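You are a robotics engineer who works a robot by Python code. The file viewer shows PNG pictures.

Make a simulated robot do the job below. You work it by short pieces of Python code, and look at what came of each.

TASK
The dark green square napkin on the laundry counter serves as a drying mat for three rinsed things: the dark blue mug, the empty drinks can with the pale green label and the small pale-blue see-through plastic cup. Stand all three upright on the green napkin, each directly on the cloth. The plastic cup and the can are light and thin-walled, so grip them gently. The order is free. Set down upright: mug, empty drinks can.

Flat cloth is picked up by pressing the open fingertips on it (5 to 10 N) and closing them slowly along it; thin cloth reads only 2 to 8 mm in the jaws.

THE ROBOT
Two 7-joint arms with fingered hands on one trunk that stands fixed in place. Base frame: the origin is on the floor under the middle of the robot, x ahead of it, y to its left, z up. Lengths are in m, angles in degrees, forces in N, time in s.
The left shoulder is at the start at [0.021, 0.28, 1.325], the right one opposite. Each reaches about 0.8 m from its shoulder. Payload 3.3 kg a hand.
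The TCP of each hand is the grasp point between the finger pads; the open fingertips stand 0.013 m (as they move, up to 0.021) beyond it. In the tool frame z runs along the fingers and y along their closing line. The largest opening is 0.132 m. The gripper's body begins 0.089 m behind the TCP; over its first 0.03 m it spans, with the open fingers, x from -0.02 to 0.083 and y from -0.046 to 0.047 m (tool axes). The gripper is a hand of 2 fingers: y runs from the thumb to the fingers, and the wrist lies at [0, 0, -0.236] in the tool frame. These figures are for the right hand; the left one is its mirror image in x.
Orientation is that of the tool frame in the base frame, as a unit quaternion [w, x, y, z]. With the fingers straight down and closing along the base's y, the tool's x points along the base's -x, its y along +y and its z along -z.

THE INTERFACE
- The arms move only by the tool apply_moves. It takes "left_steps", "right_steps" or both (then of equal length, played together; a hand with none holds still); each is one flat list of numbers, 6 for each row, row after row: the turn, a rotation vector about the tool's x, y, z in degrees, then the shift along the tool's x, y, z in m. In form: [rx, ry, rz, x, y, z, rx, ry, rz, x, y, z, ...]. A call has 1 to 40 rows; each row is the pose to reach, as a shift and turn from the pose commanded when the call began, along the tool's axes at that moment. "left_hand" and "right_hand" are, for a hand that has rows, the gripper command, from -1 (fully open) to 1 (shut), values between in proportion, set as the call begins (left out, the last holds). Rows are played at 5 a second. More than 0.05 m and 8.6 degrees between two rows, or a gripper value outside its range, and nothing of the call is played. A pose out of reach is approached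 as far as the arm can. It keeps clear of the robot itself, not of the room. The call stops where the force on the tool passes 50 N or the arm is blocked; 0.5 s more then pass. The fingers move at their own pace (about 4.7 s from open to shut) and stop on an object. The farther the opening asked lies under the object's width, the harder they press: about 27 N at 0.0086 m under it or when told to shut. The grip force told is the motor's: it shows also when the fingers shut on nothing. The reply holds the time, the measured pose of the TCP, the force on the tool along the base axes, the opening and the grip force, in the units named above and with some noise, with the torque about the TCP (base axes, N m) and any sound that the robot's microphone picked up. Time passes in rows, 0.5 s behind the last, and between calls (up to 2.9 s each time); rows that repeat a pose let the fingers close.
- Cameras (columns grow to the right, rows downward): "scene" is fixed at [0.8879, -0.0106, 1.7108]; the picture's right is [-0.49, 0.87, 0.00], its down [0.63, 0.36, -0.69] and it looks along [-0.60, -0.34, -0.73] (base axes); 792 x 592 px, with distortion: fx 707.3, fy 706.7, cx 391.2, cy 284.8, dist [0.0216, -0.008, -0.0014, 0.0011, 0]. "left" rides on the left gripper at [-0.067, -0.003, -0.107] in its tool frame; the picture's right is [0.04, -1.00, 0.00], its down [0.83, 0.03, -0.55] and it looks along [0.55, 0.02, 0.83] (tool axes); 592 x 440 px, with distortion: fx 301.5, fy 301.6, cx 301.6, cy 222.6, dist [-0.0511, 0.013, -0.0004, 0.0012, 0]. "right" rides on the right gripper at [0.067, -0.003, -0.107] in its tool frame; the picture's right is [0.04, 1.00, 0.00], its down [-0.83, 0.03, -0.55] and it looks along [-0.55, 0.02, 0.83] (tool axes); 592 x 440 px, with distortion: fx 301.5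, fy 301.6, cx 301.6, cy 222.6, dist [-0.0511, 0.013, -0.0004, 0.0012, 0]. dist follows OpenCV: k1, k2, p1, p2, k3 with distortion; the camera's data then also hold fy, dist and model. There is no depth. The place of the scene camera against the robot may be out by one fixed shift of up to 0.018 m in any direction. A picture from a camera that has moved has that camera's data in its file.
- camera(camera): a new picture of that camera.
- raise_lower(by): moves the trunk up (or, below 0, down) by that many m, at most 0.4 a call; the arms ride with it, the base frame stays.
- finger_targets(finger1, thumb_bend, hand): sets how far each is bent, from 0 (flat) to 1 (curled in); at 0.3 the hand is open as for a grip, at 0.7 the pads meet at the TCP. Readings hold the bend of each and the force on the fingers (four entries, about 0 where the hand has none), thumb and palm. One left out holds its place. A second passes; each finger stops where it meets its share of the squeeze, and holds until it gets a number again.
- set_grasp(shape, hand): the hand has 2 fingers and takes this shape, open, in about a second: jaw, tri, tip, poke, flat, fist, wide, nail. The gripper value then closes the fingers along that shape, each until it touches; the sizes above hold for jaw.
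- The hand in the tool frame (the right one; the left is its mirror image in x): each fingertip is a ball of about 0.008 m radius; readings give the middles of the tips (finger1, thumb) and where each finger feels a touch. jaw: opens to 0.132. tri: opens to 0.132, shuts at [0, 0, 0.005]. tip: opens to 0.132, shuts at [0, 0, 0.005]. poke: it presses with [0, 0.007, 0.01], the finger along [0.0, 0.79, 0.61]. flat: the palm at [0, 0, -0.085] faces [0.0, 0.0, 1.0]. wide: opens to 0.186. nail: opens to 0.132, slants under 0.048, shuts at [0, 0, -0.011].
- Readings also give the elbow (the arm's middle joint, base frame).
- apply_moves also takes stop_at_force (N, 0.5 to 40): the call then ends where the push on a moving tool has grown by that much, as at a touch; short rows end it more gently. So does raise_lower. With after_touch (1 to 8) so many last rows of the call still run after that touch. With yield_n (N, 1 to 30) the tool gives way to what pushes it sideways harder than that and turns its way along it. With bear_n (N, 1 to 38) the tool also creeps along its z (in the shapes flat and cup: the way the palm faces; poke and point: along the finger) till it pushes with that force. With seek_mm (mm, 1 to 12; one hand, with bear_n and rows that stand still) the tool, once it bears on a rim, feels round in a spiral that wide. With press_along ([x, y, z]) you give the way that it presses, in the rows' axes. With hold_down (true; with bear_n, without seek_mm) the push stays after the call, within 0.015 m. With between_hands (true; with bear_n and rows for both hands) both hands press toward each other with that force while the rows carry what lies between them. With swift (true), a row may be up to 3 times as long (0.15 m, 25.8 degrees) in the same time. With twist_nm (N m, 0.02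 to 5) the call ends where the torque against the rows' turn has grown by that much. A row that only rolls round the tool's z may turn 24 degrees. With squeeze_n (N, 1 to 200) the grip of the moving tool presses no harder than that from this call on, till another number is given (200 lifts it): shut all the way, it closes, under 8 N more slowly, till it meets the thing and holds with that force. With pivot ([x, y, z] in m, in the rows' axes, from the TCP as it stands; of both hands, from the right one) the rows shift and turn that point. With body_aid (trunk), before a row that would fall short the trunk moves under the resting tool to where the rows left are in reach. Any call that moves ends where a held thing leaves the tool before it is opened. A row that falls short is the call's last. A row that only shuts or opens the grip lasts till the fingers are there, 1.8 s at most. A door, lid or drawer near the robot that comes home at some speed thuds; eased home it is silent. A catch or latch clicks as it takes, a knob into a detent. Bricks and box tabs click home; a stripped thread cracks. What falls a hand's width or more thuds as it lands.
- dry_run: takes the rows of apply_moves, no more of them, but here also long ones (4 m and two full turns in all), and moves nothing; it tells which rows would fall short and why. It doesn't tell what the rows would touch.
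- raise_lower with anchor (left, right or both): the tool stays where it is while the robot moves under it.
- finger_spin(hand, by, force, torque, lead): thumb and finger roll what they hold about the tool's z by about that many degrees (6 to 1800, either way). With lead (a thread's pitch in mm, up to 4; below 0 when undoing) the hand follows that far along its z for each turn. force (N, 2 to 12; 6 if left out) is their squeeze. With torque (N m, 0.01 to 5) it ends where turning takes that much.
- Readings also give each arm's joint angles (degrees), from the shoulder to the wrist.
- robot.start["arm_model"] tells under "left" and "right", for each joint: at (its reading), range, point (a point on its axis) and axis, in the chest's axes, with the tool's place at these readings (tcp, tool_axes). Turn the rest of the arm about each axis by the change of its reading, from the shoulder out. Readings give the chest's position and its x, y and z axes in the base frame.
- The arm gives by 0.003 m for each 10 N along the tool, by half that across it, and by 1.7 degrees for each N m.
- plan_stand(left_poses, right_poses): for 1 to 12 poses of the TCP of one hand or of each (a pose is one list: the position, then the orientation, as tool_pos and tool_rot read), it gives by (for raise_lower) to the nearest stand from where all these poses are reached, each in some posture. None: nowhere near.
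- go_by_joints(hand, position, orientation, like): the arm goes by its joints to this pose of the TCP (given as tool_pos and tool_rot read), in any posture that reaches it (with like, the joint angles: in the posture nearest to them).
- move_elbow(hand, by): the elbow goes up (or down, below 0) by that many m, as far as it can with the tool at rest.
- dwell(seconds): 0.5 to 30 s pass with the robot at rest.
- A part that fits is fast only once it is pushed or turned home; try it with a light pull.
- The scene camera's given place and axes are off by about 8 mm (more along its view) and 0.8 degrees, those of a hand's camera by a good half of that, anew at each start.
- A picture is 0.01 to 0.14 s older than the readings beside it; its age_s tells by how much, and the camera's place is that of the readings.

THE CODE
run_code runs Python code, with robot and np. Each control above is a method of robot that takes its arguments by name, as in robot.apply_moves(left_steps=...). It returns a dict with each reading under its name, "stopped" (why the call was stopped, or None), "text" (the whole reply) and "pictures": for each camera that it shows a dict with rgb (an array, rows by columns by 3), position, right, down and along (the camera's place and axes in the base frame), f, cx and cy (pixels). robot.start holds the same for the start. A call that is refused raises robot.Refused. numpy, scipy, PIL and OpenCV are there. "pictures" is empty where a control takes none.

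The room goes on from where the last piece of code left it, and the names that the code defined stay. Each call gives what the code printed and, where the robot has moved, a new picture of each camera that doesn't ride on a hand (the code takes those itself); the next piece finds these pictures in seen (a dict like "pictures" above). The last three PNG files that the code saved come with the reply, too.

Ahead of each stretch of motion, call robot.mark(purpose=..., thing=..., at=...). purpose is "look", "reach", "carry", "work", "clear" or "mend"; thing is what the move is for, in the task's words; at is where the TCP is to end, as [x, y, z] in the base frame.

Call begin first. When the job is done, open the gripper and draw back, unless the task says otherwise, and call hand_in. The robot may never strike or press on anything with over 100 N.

Request:
begin()

```text
The code runs in /workdir/runs/start0.
time: 0.0
left_tool_pos: [0.284, -0.013, 1.3186]
left_tool_rot: [-0.001, 0.001, 1.0, 0.0]
left_force: [0.0, 0.2, 0.2]
left_moment: [0.0, -0.02, 0.02]
left_gripper_width: 0.1318
left_grip_force: 0.1
left_shape: jaw
left_bend: [0.3, 0.3]
left_finger forces: [0.0, 0.0, 0.0, 0.0, 0.0, 0.1]
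left_fingertips: [[-0.0001, 0.073, 0.0054], [0.0001, -0.0749, 0.0048]]
left_joint angles: [154.3, -17.4, -107.9, 68.3, -81.7, 70.2, -99.4]
left_elbow: [0.1483, 0.1678, 1.5641]
right_tool_pos: [0.1038, -0.5277, 1.1643]
right_tool_rot: [-0.001, 0.0, 1.0, 0.0]
right_force: [0.1, 0.4, 0.1]
right_moment: [0.02, -0.01, 0.01]
right_gripper_width: 0.1319
right_grip_force: 0.1
right_shape: jaw
right_bend: [0.3, 0.3]
right_finger forces: [0.0, 0.1, 0.0, 0.1, 0.1, 0.0]
right_fingertips: [[0.0003, 0.074, 0.0054], [-0.0004, -0.0744, 0.0054]]
right_joint angles: [131.4, 9.9, 71.6, 134.1, 64.5, 33.7, 21.3]
right_elbow: [0.2262, -0.356, 1.5188]
trunk travel left (down, up): [-0.606, 0.155]
chest position: [0.0045, -0.003, 1.3243]
chest axes: [[1.0, 0.0004, -0.0068], [-0.0004, 1.0, 0.0021], [0.0068, -0.0021, 1.0]]
at 0 s; pictures: scene
```

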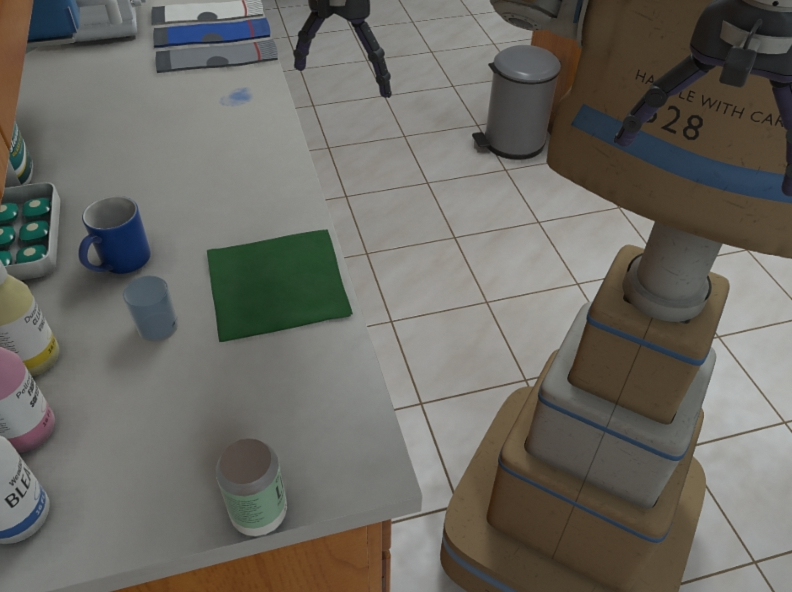

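```python
from PIL import Image
import cv2
s=robot.start
print({k:v for k,v in s.items() if k not in('pictures','text')})
P={}
for c in ['scene','left','right']:
    r=robot.camera(camera=c)
    p=r['pictures'][c]; P[c]=p
    print(c,{k:v for k,v in p.items() if k!='rgb'})
    im=Image.fromarray(p['rgb'])
    im=im.resize((im.width*2,im.height*2),Image.LANCZOS)
    im.save(c+'0.png')
```

```text
{'stopped': None, 'time': 0.0, 'left_tool_pos': [0.284, -0.013, 1.3186], 'left_tool_rot': [-0.001, 0.001, 1.0, 0.0], 'left_force': [0.0, 0.2, 0.2], 'left_moment': [0.0, -0.02, 0.02], 'left_gripper_width': 0.1318, 'left_grip_force': 0.1, 'left_shape': 'jaw', 'left_bend': [0.3, 0.3], 'left_finger forces': [0.0, 0.0, 0.0, 0.0, 0.0, 0.1], 'left_fingertips': [[-0.0001, 0.073, 0.0054], [0.0001, -0.0749, 0.0048]], 'left_joint angles': [154.3, -17.4, -107.9, 68.3, -81.7, 70.2, -99.4], 'left_elbow': [0.1483, 0.1678, 1.5641], 'right_tool_pos': [0.1038, -0.5277, 1.1643], 'right_tool_rot': [-0.001, 0.0, 1.0, 0.0], 'right_force': [0.1, 0.4, 0.1], 'right_moment': [0.02, -0.01, 0.01], 'right_gripper_width': 0.1319, 'right_grip_force': 0.1, 'right_shape': 'jaw', 'right_bend': [0.3, 0.3], 'right_finger forces': [0.0, 0.1, 0.0, 0.1, 0.1, 0.0], 'right_fingertips': [[0.0003, 0.074, 0.0054], [-0.0004, -0.0744, 0.0054]], 'right_joint angles': [131.4, 9.9, 71.6, 134.1, 64.5, 33.7, 21.3], 'right_elbow': [0.2262, -0.356, 1.5188], 'trunk travel left (down, up)': [-0.606, 0.155], 'chest position': [0.0045, -0.003, 1.3243], 'chest axes': [[1.0, 0.0004, -0.0068], [-0.0004, 1.0, 0.0021], [0.0068, -0.0021, 1.0]], 'arm_model': {'left': {'at': [154.33, -17.42, -107.93, 68.26, -81.74, 70.24, -99.44], 'range': [[-66.0, 170.0], [-23.0, 147.0], [-147.0, 147.0], [2.0, 144.0], [-84.0, 84.0], [-115.0, 115.0], [-172.0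, 172.0]], 'point': [[0.0169, 0.217, 0.0005], [0.0169, 0.2831, 0.0003], [0.0529, 0.2571, 0.0756], [0.1411, 0.1707, 0.2402], [0.209, -0.0165, 0.2588], [0.2749, -0.0057, 0.2355], [0.2754, -0.006, 0.1805]], 'axis': [[0.0, -1.0, 0.0021], [-0.9023, 0.0009, 0.4311], [-0.4113, 0.2975, -0.8616], [0.8982, 0.2931, -0.3276], [-0.3246, -0.0602, -0.9439], [-0.1642, 0.9864, -0.0065], [-0.0094, 0.005, 0.9999]], 'slides': [False, False, False, False, False, False, False], 'tcp': [0.2771, -0.0069, -0.0009], 'tool_axes': [[-1.0, -0.0002, -0.0094], [-0.0002, 1.0, -0.005], [0.0094, -0.005, -0.9999]]}, 'right': {'at': [131.44, 9.93, 71.61, 134.15, 64.49, 33.66, 21.27], 'range': [[-66.0, 170.0], [-23.0, 147.0], [-147.0, 147.0], [2.0, 144.0], [-84.0, 84.0], [-115.0, 115.0], [-172.0, 172.0]], 'point': [[0.0169, -0.2113, 0.0014], [0.0169, -0.2774, 0.0015], [0.0813, -0.2923, 0.0587], [0.2221, -0.3536, 0.1956], [0.0818, -0.4847, 0.1397], [0.0965, -0.5215, 0.081], [0.0969, -0.5217, 0.026]], 'axis': [[0.0, -1.0, 0.0021], [0.6635, -0.0016, -0.7481], [0.7369, -0.171, 0.654], [0.5889, -0.3124, -0.7454], [0.2977, -0.7736, 0.5594], [0.9318, 0.363, 0.0062], [0.008, -0.0036, -1.0]], 'slides': [False, False, False, False, False, False, False], 'tcp': [0.0984, -0.5223, -0.1553], 'tool_axes': [[-1.0, -0.0003, -0.008], [-0.0002, 1.0, -0.0036], [0.008, -0.0036, -1.0]]}}}
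scene {'position': array([ 0.8879, -0.0106,  1.7108]), 'right': array([-0.4935,  0.8698,  0.    ]), 'down': array([ 0.6312,  0.3581, -0.688 ]), 'along': array([-0.5984, -0.3395, -0.7257]), 'f': 707.3, 'cx': 391.2, 'cy': 284.8, 'fy': 706.7, 'dist': array([ 0.0216, -0.008 , -0.0014,  0.0011,  0.    ]), 'model': 'radial', 'age_s': 0.044}
left {'position': array([ 0.3511, -0.0151,  1.4268]), 'right': array([-4.140e-02, -9.992e-01,  4.000e-04]), 'down': array([-0.833 ,  0.0347,  0.5521]), 'along': array([-0.5517,  0.0226, -0.8337]), 'f': 301.5, 'cx': 301.6, 'cy': 222.6, 'fy': 301.6, 'dist': array([-0.0511,  0.013 , -0.0004,  0.0012,  0.    ]), 'model': 'radial', 'age_s': 0.023}
right {'position': array([ 0.039 , -0.5311,  1.2701]), 'right': array([-0.0411,  0.9991,  0.    ]), 'down': array([0.8325, 0.0342, 0.5529]), 'along': array([ 0.5524,  0.0227, -0.8332]), 'f': 301.5, 'cx': 301.6, 'cy': 222.6, 'fy': 301.6, 'dist': array([-0.0511,  0.013 , -0.0004,  0.0012,  0.    ]), 'model': 'radial', 'age_s': 0.036}
at 0 s; pictures: scene0.png, left0.png, right0.png
```

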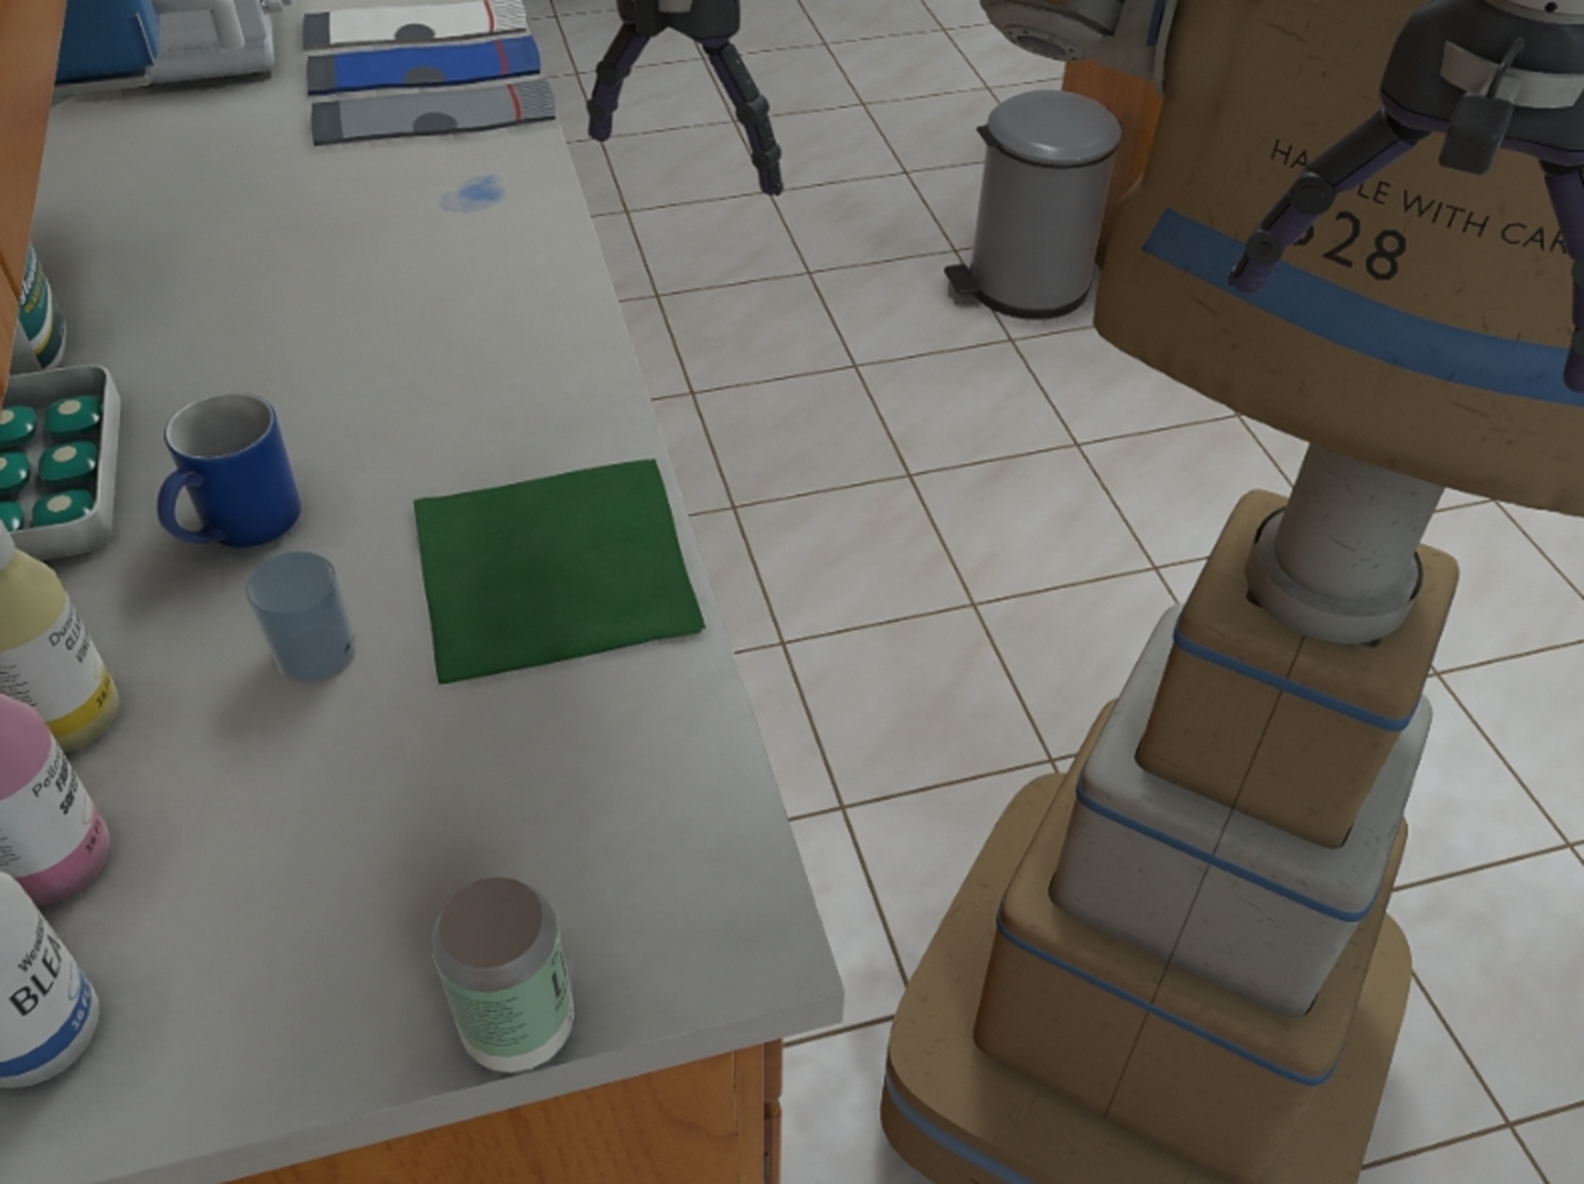

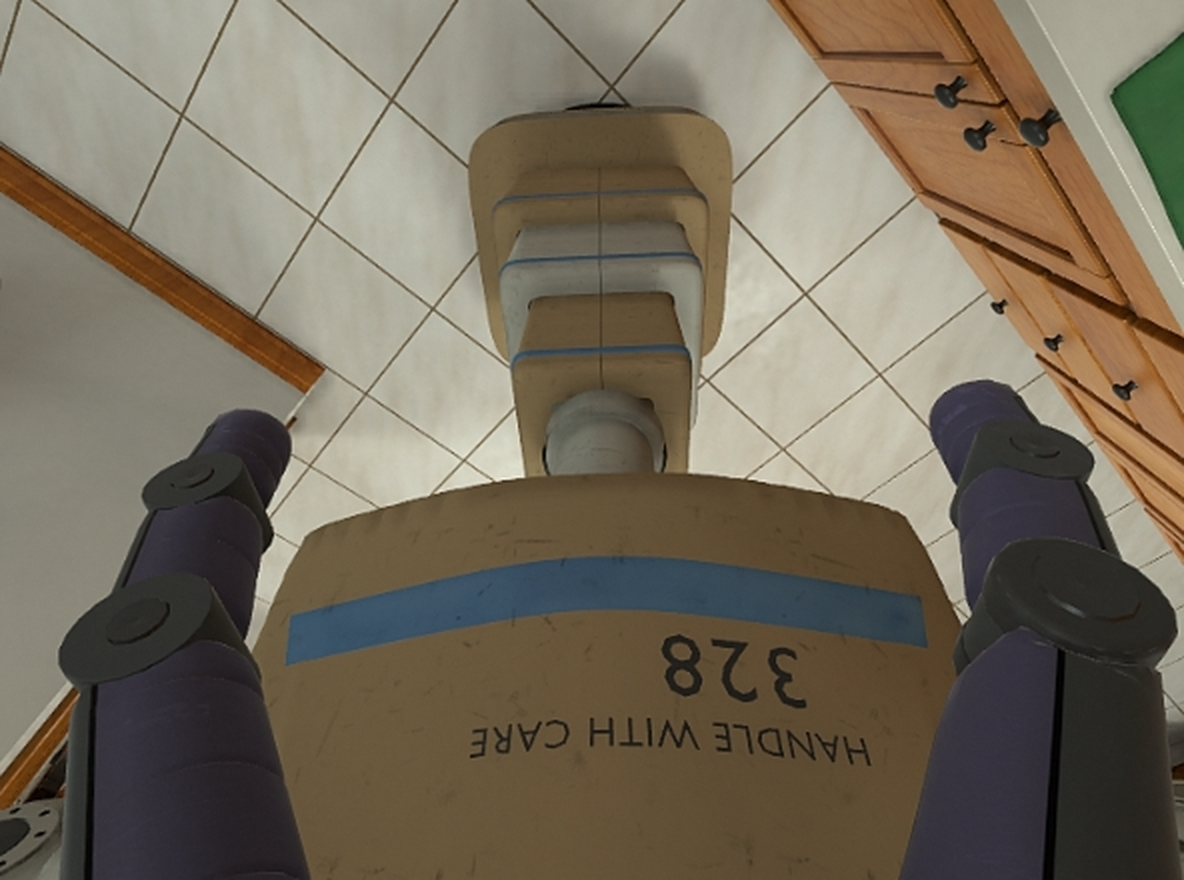

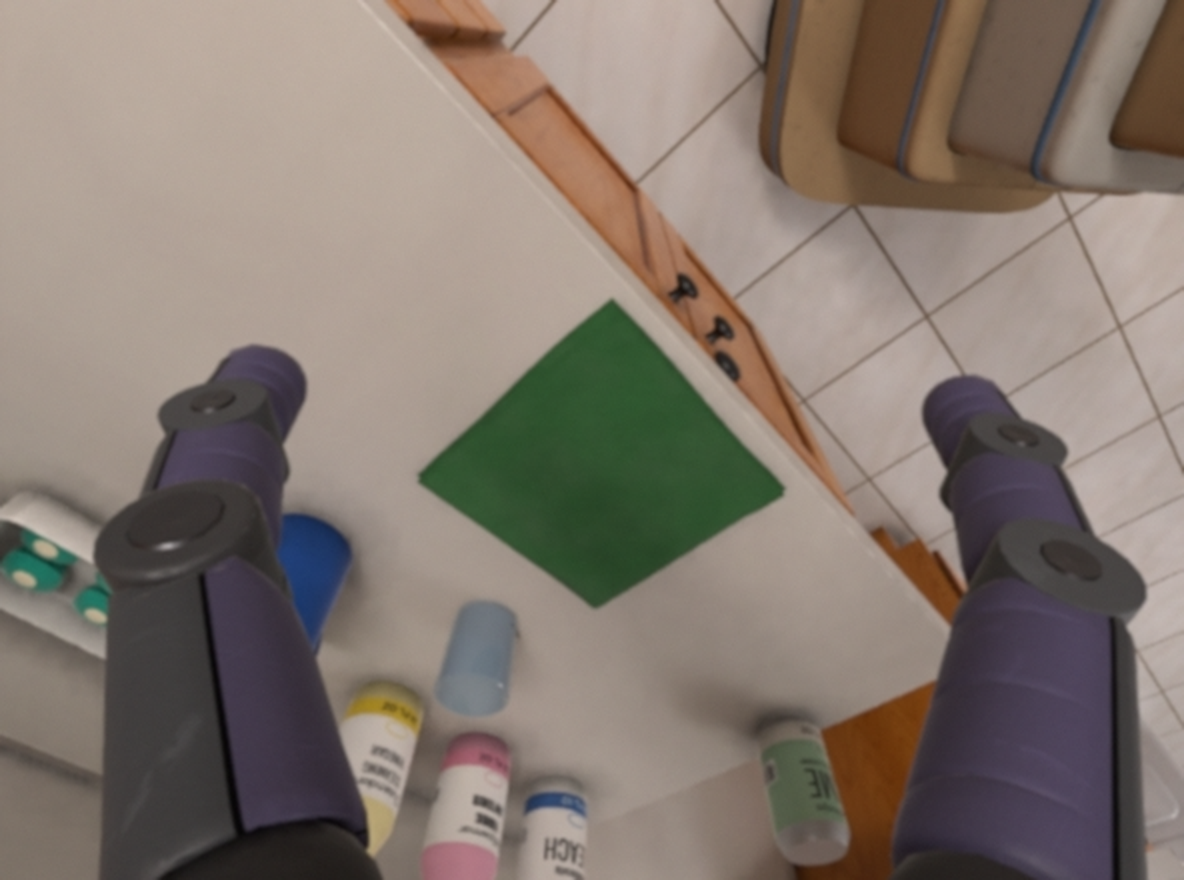

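```python
from scipy.spatial.transform import Rotation as R
def ray(p,u,v):
    K=np.array([[p['f'],0,p['cx']],[0,p['fy'],p['cy']],[0,0,1]])
    x,y=cv2.undistortPoints(np.array([[[u,v]]],float),K,np.array(p['dist']))[0,0]
    d=x*p['right']+y*p['down']+p['along']
    return np.array(p['position']),d/np.linalg.norm(d)
def proj(p,X):
    X=np.atleast_2d(X)-p['position']
    c=np.stack([X@p['right'],X@p['down'],X@p['along']],1)
    K=np.array([[p['f'],0,p['cx']],[0,p['fy'],p['cy']],[0,0,1]])
    return cv2.projectPoints(c,np.zeros(3),np.zeros(3),K,np.array(p['dist']))[0][:,0]
def onz(p,u,v,z):
    o,d=ray(p,u,v); return o+d*(z-o[2])/d[2]
def tri(rs):
    A=np.zeros((3,3));b=np.zeros(3)
    for o,d in rs:
        M=np.eye(3)-np.outer(d,d);A+=M;b+=M@o
    X=np.linalg.solve(A,b)
    return X,[np.linalg.norm(np.cross(X-o,d)) for o,d in rs]
def h(u,v): return (u/2-0.25,v/2-0.25)
np.set_printoptions(precision=4,suppress=True)
sc=[(655,460),(704,630),(440,683),(415,500)]
rc=[(612,298),(785,491),(597,607),(418,479)]
for a,b in zip(sc,rc):
    print(tri([ray(P['scene'],*h(*a)),ray(P['right'],*h(*b))]))
print(tri([ray(P['scene'],*h(704,630)),ray(P['right'],*h(785,491)),ray(P['left'],*h(1112,94))]))
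def crop(p,x0,y0,x1,y1,k,name,gain=1.0):
    a=np.clip(p['rgb'][y0:y1,x0:x1].astype(float)*gain,0,255).astype(np.uint8)
    Image.fromarray(a).resize(((x1-x0)*k,(y1-y0)*k),Image.BICUBIC).save(name)
crop(P['scene'],60,180,220,360,6,'a.png',1.5)
crop(P['scene'],190,420,320,550,8,'b.png',1.5)
crop(P['right'],130,240,450,440,4,'c.png',1.3)
```

```text
(array([ 0.1712, -0.5291,  0.9155]), [np.float64(0.009568693025630091), np.float64(0.009568693025629883)])
(array([ 0.3121, -0.3937,  0.9184]), [np.float64(0.00943490795155285), np.float64(0.009434907951552786)])
(array([ 0.4498, -0.5298,  0.9154]), [np.float64(0.01110505123699909), np.float64(0.011105051236999161)])
(array([ 0.3141, -0.6665,  0.9178]), [np.float64(0.010273984696532403), np.float64(0.010273984696532372)])
(array([ 0.3133, -0.3939,  0.9188]), [np.float64(0.008701724084941072), np.float64(0.010225247368633245), np.float64(0.0018632151209411192)])
at 0 s; pictures: a.png, b.png, c.png
```

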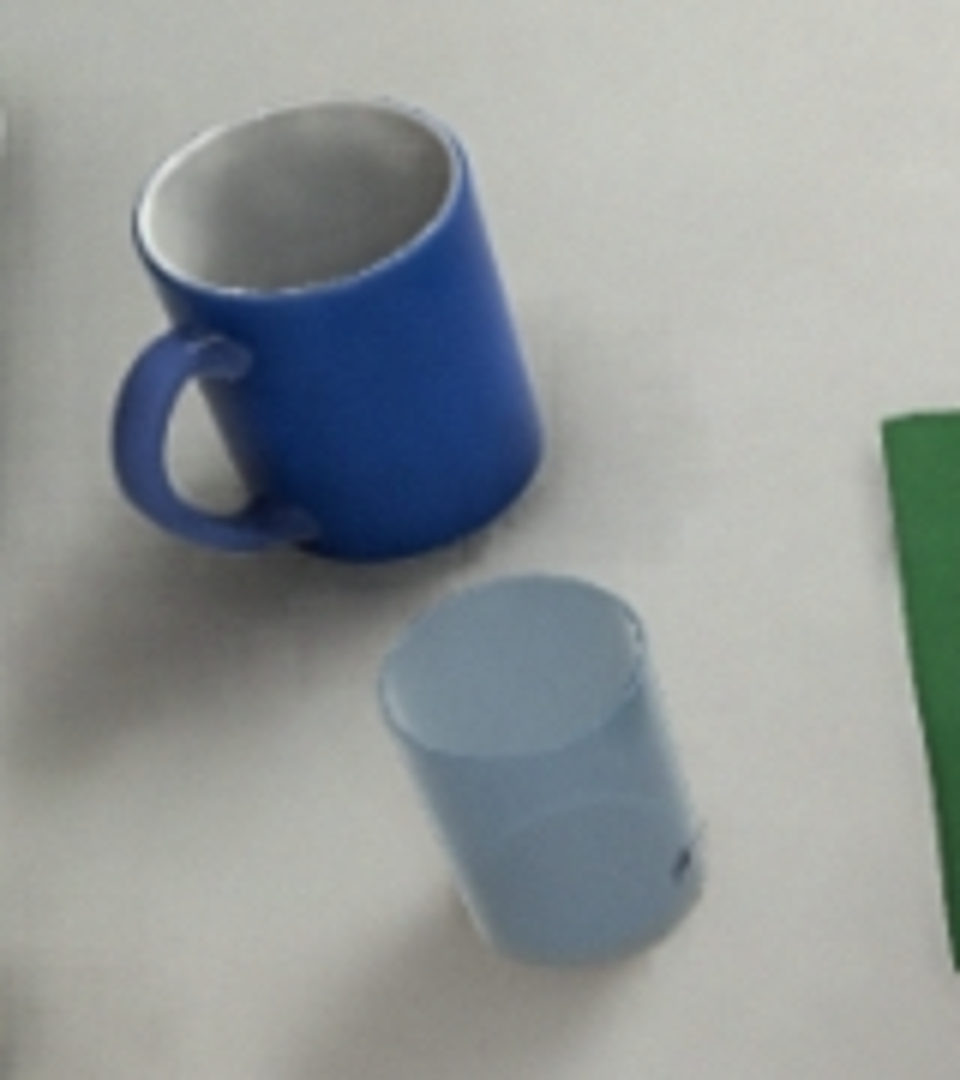

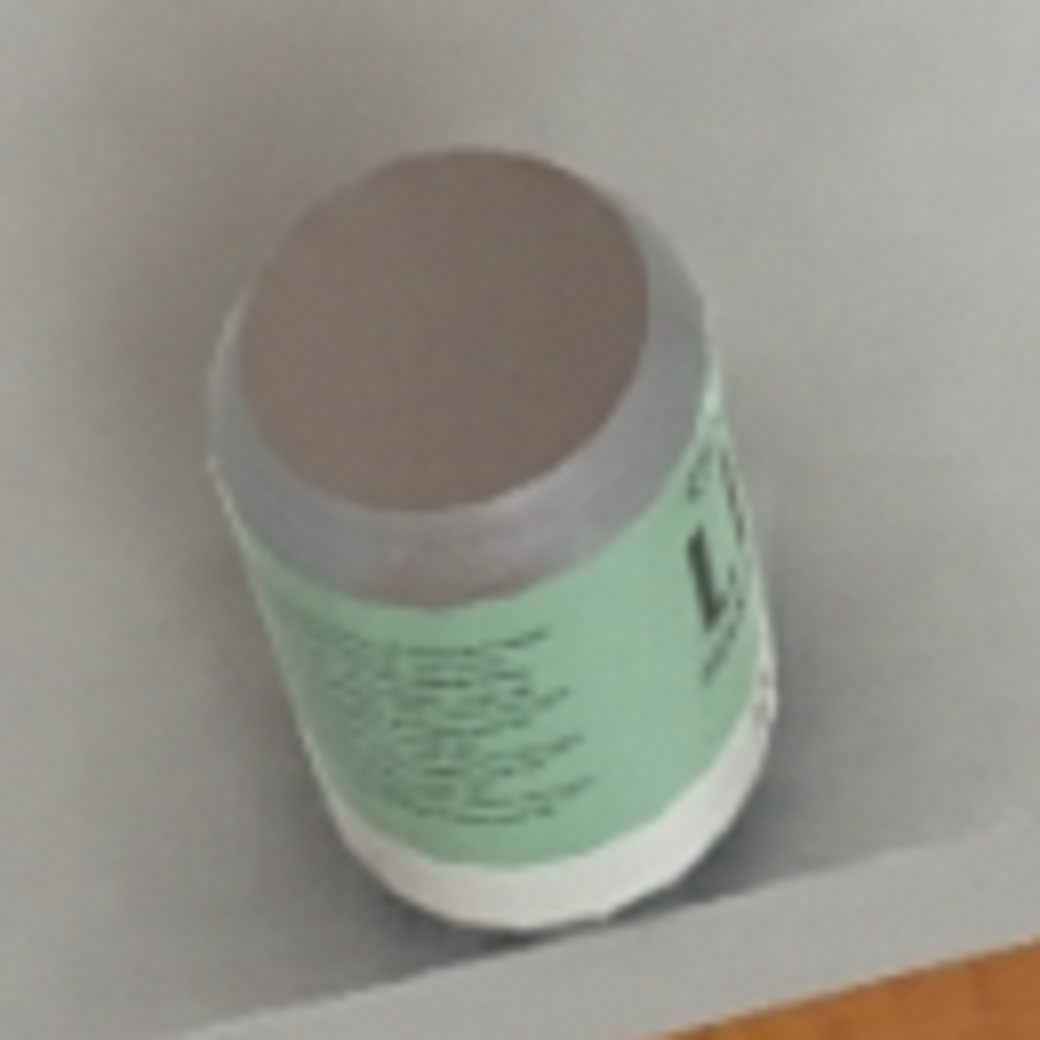

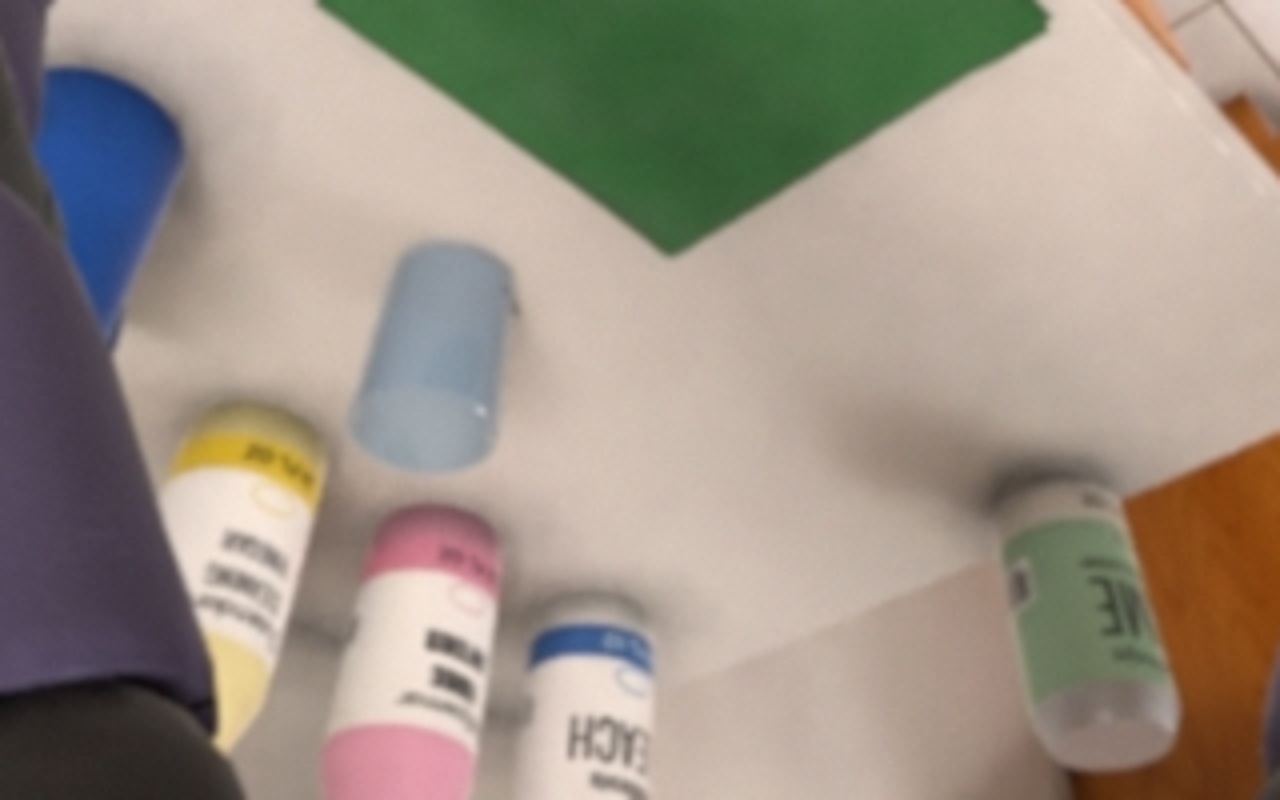

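```python
def Rq(q): return R.from_quat([q[1],q[2],q[3],q[0]])
def tips(r,hd): return np.array(r[hd+'_tool_pos'])+Rq(r[hd+'_tool_rot']).apply(r[hd+'_fingertips'])
for hd in ['left','right']:
    print(tips(s,hd),proj(P['scene'],tips(s,hd)),proj(P[hd],tips(s,hd)))
crop(P['scene'],280,20,410,110,10,'a.png',1.8)
crop(P['scene'],600,100,792,210,7,'b.png',2.5)
```

```text
[[ 0.2842  0.06    1.3132]
 [ 0.2837 -0.0879  1.3138]] [[800.8936 190.8704]
 [634.0666 141.9151]] [[140.6261 212.7283]
 [474.609  202.3905]]
[[ 0.1035 -0.4537  1.1589]
 [ 0.1042 -0.6021  1.1589]] [[392.4361  94.4603]
 [306.6392  68.3138]] [[472.4358 210.7884]
 [130.0459 200.0674]]
at 0 s; pictures: a.png, b.png
```

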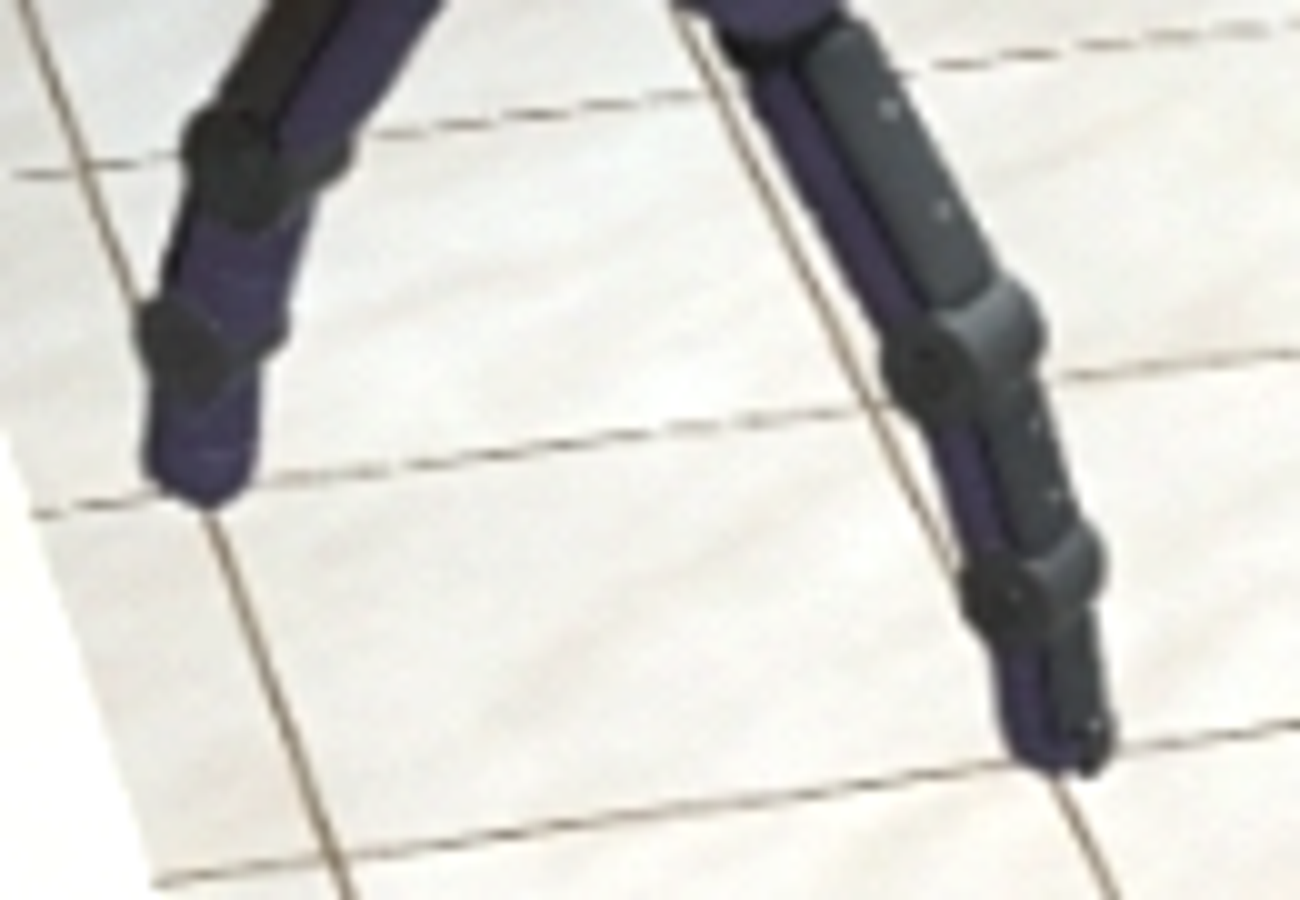

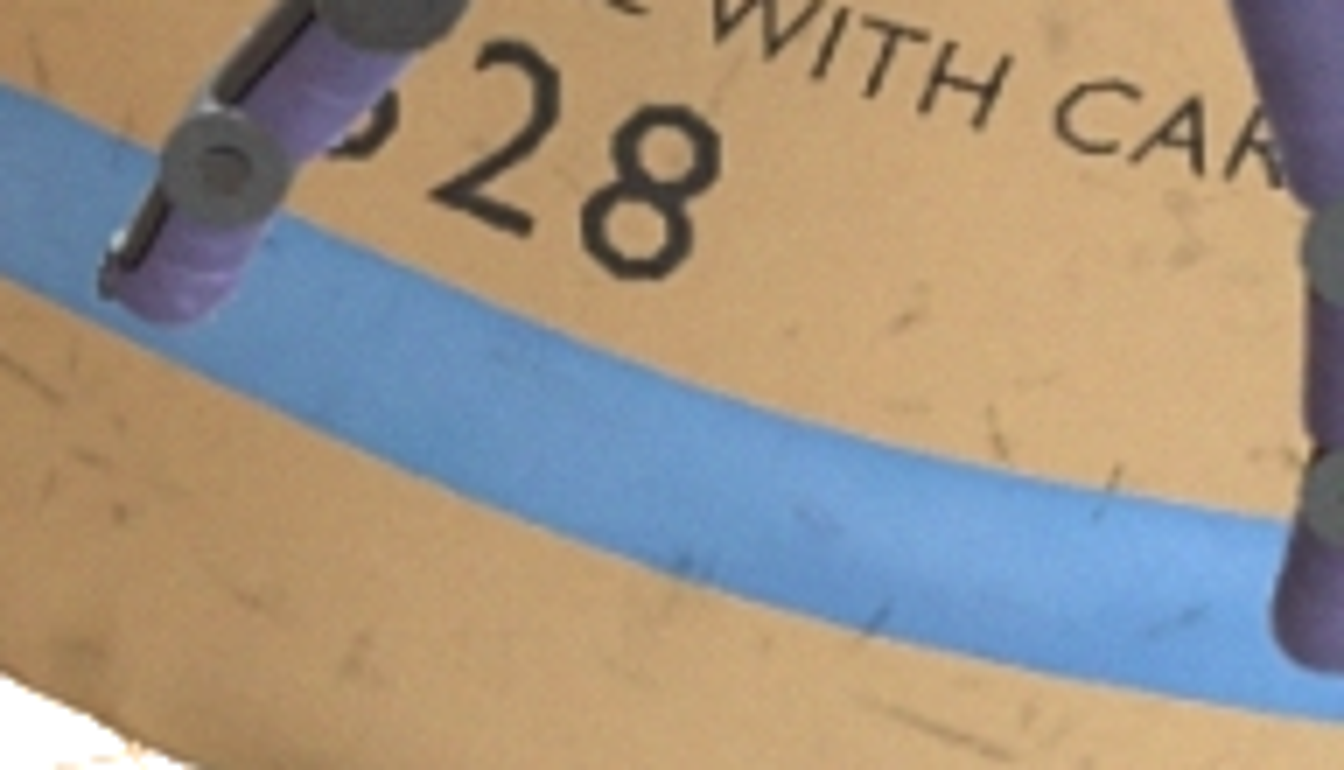

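```python
from scipy.optimize import least_squares
def adj(p,d):
    # d: rotvec (cam axes), shift (cam axes)
    M=np.stack([p['right'],p['down'],p['along']],1)
    M2=M@R.from_rotvec(d[:3]).as_matrix()
    q=dict(p);q['position']=p['position']+M@d[3:6];q['right'],q['down'],q['along']=M2.T
    return q
def cp(x0,y0,k,pts): return [(x0+u/k-.5,y0+v/k-.5) for u,v in pts]
mug_top=cp(60,180,6,[(133,220),(165,160),(230,120),(330,97),(420,110),(466,165),(440,228),(370,277),(270,298),(190,287),(150,260)])
mug_bot=cp(60,180,6,[(545,450),(520,500),(460,540),(380,561),(320,556)])
cup_top=cp(60,180,6,[(378,690),(400,640),(460,595),(540,573),(610,590),(645,635),(620,698),(560,742),(480,757),(415,742)])
cup_bot=cp(60,180,6,[(706,870),(680,920),(630,955),(565,967),(505,952),(520,820),(600,797),(660,805)])
can_top=cp(190,420,8,[(240,360),(270,265),(350,185),(470,148),(580,180),(648,290),(615,400),(530,480),(420,512),(310,485),(258,425)])
can_bot=cp(190,420,8,[(775,730),(740,810),(690,865),(610,915),(520,930),(430,915),(360,865)])
can_sh=cp(190,420,8,[(215,470),(260,545),(340,595),(430,610),(540,580),(630,520),(695,430)])
cup_top_r=cp(130,240,4,[(350,425),(372,455),(425,472),(475,462),(497,432)])
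cup_bot_r=cp(130,240,4,[(410,250),(445,240),(485,247),(510,268)])
mug_bot_r=cp(130,240,4,[(70,67),(120,77),(165,108),(183,145)])
can_bot_r=cp(130,240,4,[(1005,500),(1030,482),(1070,477),(1110,487)])
can_top_r=cp(130,240,4,[(1060,760),(1110,772),(1155,760)])
def circ(p,pts,c,z,r):
    out=[]
    for u,v in pts:
        th=np.linspace(0,2*np.pi,181)
        X=onz(p,u,v,z); a=np.arctan2(X[1]-c[1],X[0]-c[0])
        Q=proj(p,[[c[0]+r*np.cos(a+e),c[1]+r*np.sin(a+e),z] for e in(0,.01)])
        t=Q[1]-Q[0];t/=np.linalg.norm(t);w=np.array([u,v])-Q[0]
        out.append(t[0]*w[1]-t[1]*w[0])
    return np.array(out)
names=dict(ds=6,dr=6,dl=6,H=1,nap=8,mug=4,cup=5,can=6)
def unpack(x):
    o={};i=0
    for k,n in names.items(): o[k]=x[i:i+n];i+=n
    return o
extra=[]
def res(x):
    o=unpack(x);H=o['H'][0]
    S=adj(P['scene'],o['ds']);Rr=adj(P['right'],o['dr']);L=adj(P['left'],o['dl'])
    r=[o['ds'][:3]/.01,o['ds'][3:]/.012,o['dr'][:3]/.006,o['dr'][3:]/.004,o['dl'][:3]/.006,o['dl'][3:]/.004]
    r.append((proj(S,tips(s,'right'))-[[385,92],[299.7,65]]).ravel()/1)
    r.append((proj(S,tips(s,'left'))-[[790.6,186.2],[624.1,137.4]]).ravel()/1.5)
    r.append((proj(Rr,tips(s,'right'))-[[483,206],[132,191]]).ravel()/3)
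    N=np.c_[o['nap'].reshape(4,2),np.full(4,H+.002)]
    r.append((proj(S,N)-[h(*a) for a in sc]).ravel())
    r.append((proj(Rr,N)-[h(*a) for a in rc]).ravel())
    r.append((proj(L,N[1])-h(1112,94)).ravel())
    m=o['mug'];c=o['cup'];k=o['can']
    r+= [circ(S,mug_top,m,H+m[2],m[3]),circ(S,mug_bot,m,H+.002,m[3]),circ(Rr,mug_bot_r,m,H+.002,m[3])]
    r+= [circ(S,cup_top,c,H+c[2],c[3]),circ(S,cup_bot,c,H+.001,c[4]),circ(Rr,cup_top_r,c,H+c[2],c[3]),circ(Rr,cup_bot_r,c,H+.001,c[4])]
    r+= [circ(S,can_top,k,H+k[2],k[3]),circ(S,can_bot,k,H+.005,k[4]),circ(S,can_sh,k,H+k[5],k[4]),circ(Rr,can_bot_r,k,H+.005,k[4]),circ(Rr,can_top_r,k,H+k[2],k[3])]
    for f in extra: r+=f(o)
    return np.concatenate(r)
x0=np.r_[np.zeros(18),.915,.17,-.53,.31,-.39,.45,-.53,.31,-.667,onz(P['scene'],125,255,.915)[:2],.095,.04,onz(P['scene'],158,327,.915)[:2],.08,.03,.025,onz(P['scene'],258,510,.915)[:2],.12,.026,.033,.1]
sol=least_squares(res,x0,x_scale=.01);O=unpack(sol.x)
for k,v in O.items():print(k,v)
print(sol.fun.round(1))
sd=unpack(np.sqrt(np.diag(np.linalg.inv(sol.jac.T@sol.jac))));print(sd)
S=adj(P['scene'],O['ds']);H=O['H'][0]
for n,uv in dict(yellow=(70,710),pink=(55,860),bleach=(35,1030),traycorner=(110,545),tray2=(120,400),corner=(843,990),edge=(570,145),edge2=(0,1160)).items(): print(n,onz(S,*h(*uv),H))
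print('handle',onz(S,*cp(60,180,6,[(135,440)])[0],H+.05))
```

```text
ds [ 0.0077  0.0052 -0.0082  0.0075  0.0112  0.0042]
dr [ 0.0002 -0.0086 -0.0024 -0.0013  0.0028  0.0026]
dl [-0.0018 -0.0043 -0.001  -0.0024  0.0004  0.0023]
H [0.9134]
nap [ 0.1703 -0.5252  0.312  -0.39    0.4477 -0.5256  0.312  -0.6625]
mug [ 0.3868 -0.7661  0.0933  0.0389]
cup [ 0.4703 -0.6226  0.0749  0.029   0.0279]
can [ 0.6278 -0.3211  0.1179  0.0266  0.0321  0.1022]
[ 0.8  0.5 -0.8  0.6  0.9  0.4  0.  -1.4 -0.4 -0.3  0.7  0.7 -0.3 -0.7
 -0.2 -0.6  0.1  0.6  0.1 -0.3 -0.1  0.1 -0.1  0.3  0.2 -0.2 -0.3 -0.5
  0.3  0.6  0.1 -0.7 -0.5 -0.   0.4 -0.7  0.   1.1  0.1  0.4  0.2 -0.1
 -0.   1.3 -0.3 -0.7 -0.2  0.   0.5  0.3 -0.1 -0.1  0.5  0.9  0.4  0.4
 -0.1 -0.1 -0.1 -0.2  0.2 -0.1 -0.2 -0.6 -1.5 -0.5  0.  -0.1  0.9  0.2
  0.   0.6  0.3  0.3 -0.6 -0.3 -0.4  0.1  0.   0.4  0.7  0.4  0.1 -0.3
 -1.1 -1.1  0.  -0.5 -0.7 -1.2  0.1  0.1  0.5  0.7  0.1 -0.2 -0.6 -0.3
  0.3  0.2  0.3 -0.2 -0.   0.2  0.3 -0.3  0.7 -0.1 -0.6 -0.5 -0.7 -0.1
  0.5  0.8  0.4  0.1  0.2 -0.5 -0.3  0.7 -0.9 -0.3 -0.7 -0.3  0.2  0.4
 -0. ]
{'ds': array([0.0032, 0.004 , 0.0031, 0.0043, 0.0029, 0.0031]), 'dr': array([0.0041, 0.0039, 0.0037, 0.0012, 0.001 , 0.0013]), 'dl': array([0.0052, 0.0049, 0.0053, 0.0034, 0.0032, 0.0035]), 'H': array([0.0019]), 'nap': array([0.0015, 0.0014, 0.0018, 0.0016, 0.002 , 0.0021, 0.0018, 0.002 ]), 'mug': array([0.0017, 0.0023, 0.0012, 0.0005]), 'cup': array([0.0015, 0.002 , 0.0009, 0.0005, 0.0006]), 'can': array([0.0022, 0.0021, 0.0014, 0.0004, 0.0006, 0.0016])}
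yellow [ 0.5961 -0.7332  0.9134]
pink [ 0.6852 -0.6447  0.9134]
bleach [ 0.7703 -0.5624  0.9134]
traycorner [ 0.4675 -0.8359  0.9134]
tray2 [ 0.3386 -0.9659  0.9134]
corner [ 0.5132 -0.1658  0.9134]
edge [-0.2104 -0.8847  0.9134]
edge2 [ 0.831  -0.5179  0.9134]
handle [ 0.445  -0.7801  0.9634]
at 0 s; pictures: none, as the robot has not moved
```

```python
for z in (1.3,1.37,1.45):
    print(z,[( (lambda X:(round((X[0]-X[1])/2**.5,3),round((X[0]+X[1])/2**.5,3)))(onz(S,*h(*uv),z))) for uv in [(63,5),(35,200),(5,390)]])
def ori(yaw,tilt,up=True):
    a=np.radians(yaw);t=np.radians(tilt)
    f=np.array([np.cos(a),np.sin(a),0]);z=f*np.sin(t)+np.array([0,0,-np.cos(t)])
    x=f*np.cos(t)+np.array([0,0,np.sin(t)])
    if not up:x=-x
    return R.from_matrix(np.stack([x,np.cross(z,x),z],1))
def quat(r):
    q=r.as_quat();return [q[3],q[0],q[1],q[2]]
def rows(p0,r0,poses):
    out=[]
    for p,r in poses:
        out+=list((r0.inv()*r).as_rotvec(degrees=True))+list(r0.inv().apply(np.array(p)-p0))
    return [float(v) for v in out]
p0=np.array(s['right_tool_pos']);r0=Rq(s['right_tool_rot'])
NC=O['nap'].reshape(4,2).mean(0);U=np.array([1,1])/2**.5;D=np.array([1,-1])/2**.5
def nap(u,d): return NC+u*U+d*D
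mug=O['mug'][:2];cup=O['cup'][:2];can=O['can'][:2]
for up in (True,False):
  for tilt in (35,45):
    seq=[]
    rm=ori(-55,tilt,up);g=np.r_[mug,H+.065]
    seq+=[(g-rm.apply([0,0,.12]),rm),(g,rm),(g+[0,0,.04],rm),(np.r_[nap(-.01,.038),H+.067],rm)]
    rm=ori(-40,tilt,up);g=np.r_[cup,H+.05]
    seq+=[(g-rm.apply([0,0,.1]),rm),(g,rm),(g+[0,0,.12],rm),(np.r_[nap(-.048,-.046),H+.17],rm),(np.r_[nap(-.048,-.046),H+.052],rm)]
    rm=ori(-10,tilt,up);g=np.r_[can,H+.085]
    seq+=[(g-rm.apply([0,0,.1]),rm),(g,rm),(g+[0,0,.04],rm),(np.r_[nap(.046,-.04),H+.087],ori(-20,tilt,up))]
    print(up,tilt,robot.dry_run(right_steps=rows(p0,r0,seq))['text'])
```

```text
1.3 [(np.float64(0.83), np.float64(-0.329)), (np.float64(0.828), np.float64(-0.097)), (np.float64(0.827), np.float64(0.063))]
1.37 [(np.float64(0.795), np.float64(-0.162)), (np.float64(0.793), np.float64(0.03)), (np.float64(0.793), np.float64(0.162))]
1.45 [(np.float64(0.755), np.float64(0.03)), (np.float64(0.753), np.float64(0.175)), (np.float64(0.753), np.float64(0.275))]
True 35 right hand would fall short: row 8, 9, 10, 11, 12, 13 (row 8: joint 4 at its end (1 is at the shoulder); short by 0.036 m and 0.0 degrees; another posture of the arm reaches the last pose; with body_aid the robot looks for a place from which the rows are in reach)
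right fingertips at the last pose, as now bent (base frame): [[0.291, -0.534, 0.998], [0.342, -0.395, 0.999]]
True 45 right hand would fall short: row 8, 9, 10, 11, 12, 13 (row 8: joint 4 at its end (1 is at the shoulder); short by 0.062 m and 0.0 degrees; another posture of the arm reaches the last pose; with body_aid the robot looks for a place from which the rows are in reach)
right fingertips at the last pose, as now bent (base frame): [[0.292, -0.534, 0.999], [0.343, -0.395, 0.999]]
False 35 right hand would fall short: row 8, 9, 10, 11, 12, 13 (row 8: joint 4 at its end (1 is at the shoulder); short by 0.035 m and 0.0 degrees; another posture of the arm reaches the last pose; with body_aid the robot looks for a place from which the rows are in reach)
right fingertips at the last pose, as now bent (base frame): [[0.342, -0.395, 0.999], [0.291, -0.534, 0.998]]
False 45 right hand would fall short: row 8, 9, 10, 11, 12, 13 (row 8: joint 4 at its end (1 is at the shoulder); short by 0.06 m and 0.0 degrees; another posture of the arm reaches the last pose; with body_aid the robot looks for a place from which the rows are in reach)
right fingertips at the last pose, as now bent (base frame): [[0.343, -0.395, 0.999], [0.292, -0.534, 0.999]]
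at 0 s; pictures: scene
```

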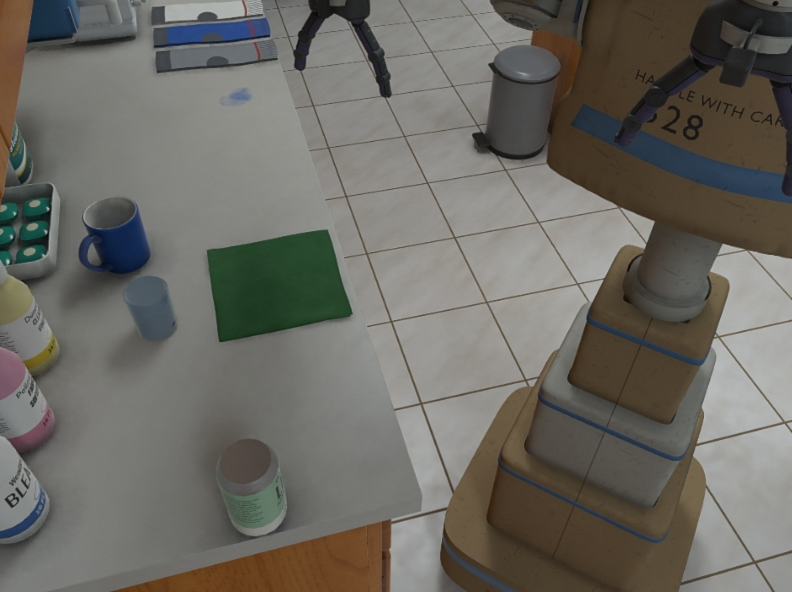

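```python
from scipy.spatial.transform import Slerp
from scipy.interpolate import PchipInterpolator
for tilt in (30,35):
    seq=[]
    rm=ori(-42,tilt);g=np.r_[cup,H+.05];pl=np.r_[nap(-.046,-.044),H+.052]
    seq+=[(g-rm.apply([0,0,.09]),rm),(g,rm),(g+[0,0,.035],rm),(pl+[0,0,.035],rm),(pl,rm),(pl+[0,0,.06],rm)]
    rm=ori(-55,37);g=np.r_[mug,H+.065];pl=np.r_[nap(-.01,.038),H+.067]
    seq+=[(g-rm.apply([0,0,.1]),rm),(g,rm),(g+[0,0,.04],rm),(pl,rm),(pl+[0,0,.07],rm)]
    rm=ori(-15,37);g=np.r_[can,H+.085];pl=np.r_[nap(.046,-.04),H+.087];r2=ori(-25,37)
    seq+=[(g-rm.apply([0,0,.1]),rm),(g,rm),(g+[0,0,.04],rm),(pl+[0,0,.035],r2),(pl,r2),(pl+[0,0,.07],r2)]
    print(tilt,robot.dry_run(right_steps=rows(p0,r0,seq))['text'])
```

```text
30 right hand would fall short: row 12, 13, 14, 15, 17 (row 12: the arm would meet the robot's body; short by 0.19 m and 23.0 degrees; the last pose is in reach with the trunk moved by 0.05 m; with body_aid the robot looks for a place from which the rows are in reach)
right fingertips at the last pose, as now bent (base frame): [[0.285, -0.532, 1.069], [0.348, -0.398, 1.069]]
35 right hand would fall short: row 6, 12, 13, 14, 15, 17 (row 6: joint 4 at its end (1 is at the shoulder); short by 0.017 m and 0.0 degrees; the last pose is in reach with the trunk moved by 0.05 m; with body_aid the robot looks for a place from which the rows are in reach)
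right fingertips at the last pose, as now bent (base frame): [[0.285, -0.532, 1.069], [0.348, -0.398, 1.069]]
at 0 s; pictures: scene
```

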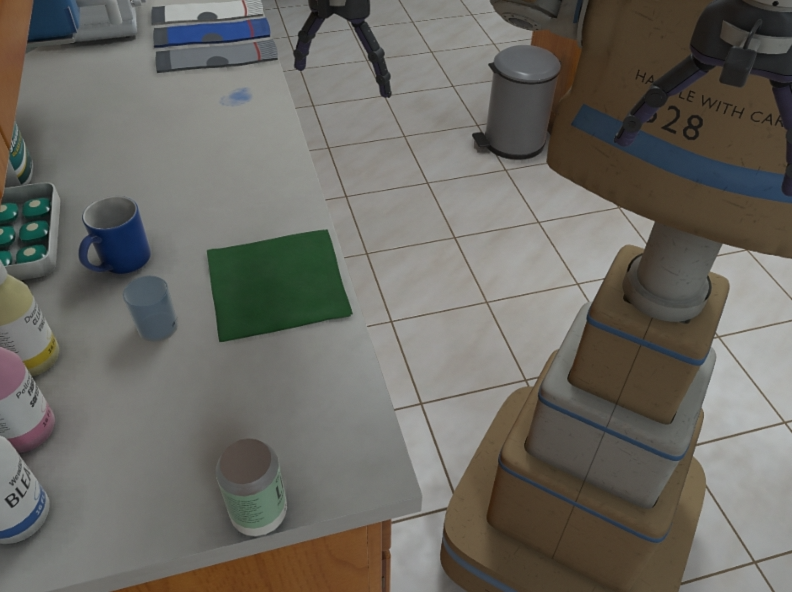

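```python
def plan(tc,tm,tk,yk,yk2,lift=.06,yc=-42,ym=-55):
    seq=[]
    rm=ori(yc,tc);g=np.r_[cup,H+.05];pl=np.r_[nap(-.046,-.044),H+.052]
    seq+=[(g-rm.apply([0,0,.09]),rm),(g,rm),(g+[0,0,.035],rm),(pl+[0,0,.035],rm),(pl,rm),(pl+[0,0,.06],rm)]
    rm=ori(ym,tm);g=np.r_[mug,H+.065];pl=np.r_[nap(-.01,.038),H+.067]
    seq+=[(g-rm.apply([0,0,.1]),rm),(g,rm),(g+[0,0,.04],rm),(pl,rm),(pl+[0,0,lift],rm)]
    rm=ori(yk,tk);g=np.r_[can,H+.085];pl=np.r_[nap(.046,-.04),H+.087];r2=ori(yk2,tk)
    seq+=[(g-rm.apply([0,0,.1]),rm),(g,rm),(g+[0,0,.04],rm),(pl+[0,0,.035],r2),(pl,r2),(pl+[0,0,.06],r2)]
    return seq
for a in [(28,35,30,-15,-25),(28,35,32,-35,-35),(28,32,32,-5,-30),(25,33,28,-25,-30)]:
    print(a,robot.dry_run(right_steps=rows(p0,r0,plan(*a)))['text'].split('\n')[0])
```

```text
(28, 35, 30, -15, -25) right hand would fall short: row 12, 13, 14, 15 (row 12: the arm would meet the robot's body; short by 0.156 m and 19.0 degrees; another posture of the arm reaches the last pose; with body_aid the robot looks for a place from which the rows are in reach)
(28, 35, 32, -35, -35) right hand would fall short: row 12, 13, 14, 15 (row 12: the arm would meet the robot's body; short by 0.237 m and 13.0 degrees; another posture of the arm reaches the last pose; with body_aid the robot looks for a place from which the rows are in reach)
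(28, 32, 32, -5, -30) right hand would fall short: row 12 (row 12: the arm would meet the robot's body; short by 0.053 m and 7.0 degrees; another posture of the arm reaches the last pose; with body_aid the robot looks for a place from which the rows are in reach)
(25, 33, 28, -25, -30) right hand would fall short: row 12, 13, 14, 15 (row 12: the arm would meet the robot's body; short by 0.187 m and 16.0 degrees; another posture of the arm reaches the last pose; with body_aid the robot looks for a place from which the rows are in reach)
at 0 s; pictures: scene
```

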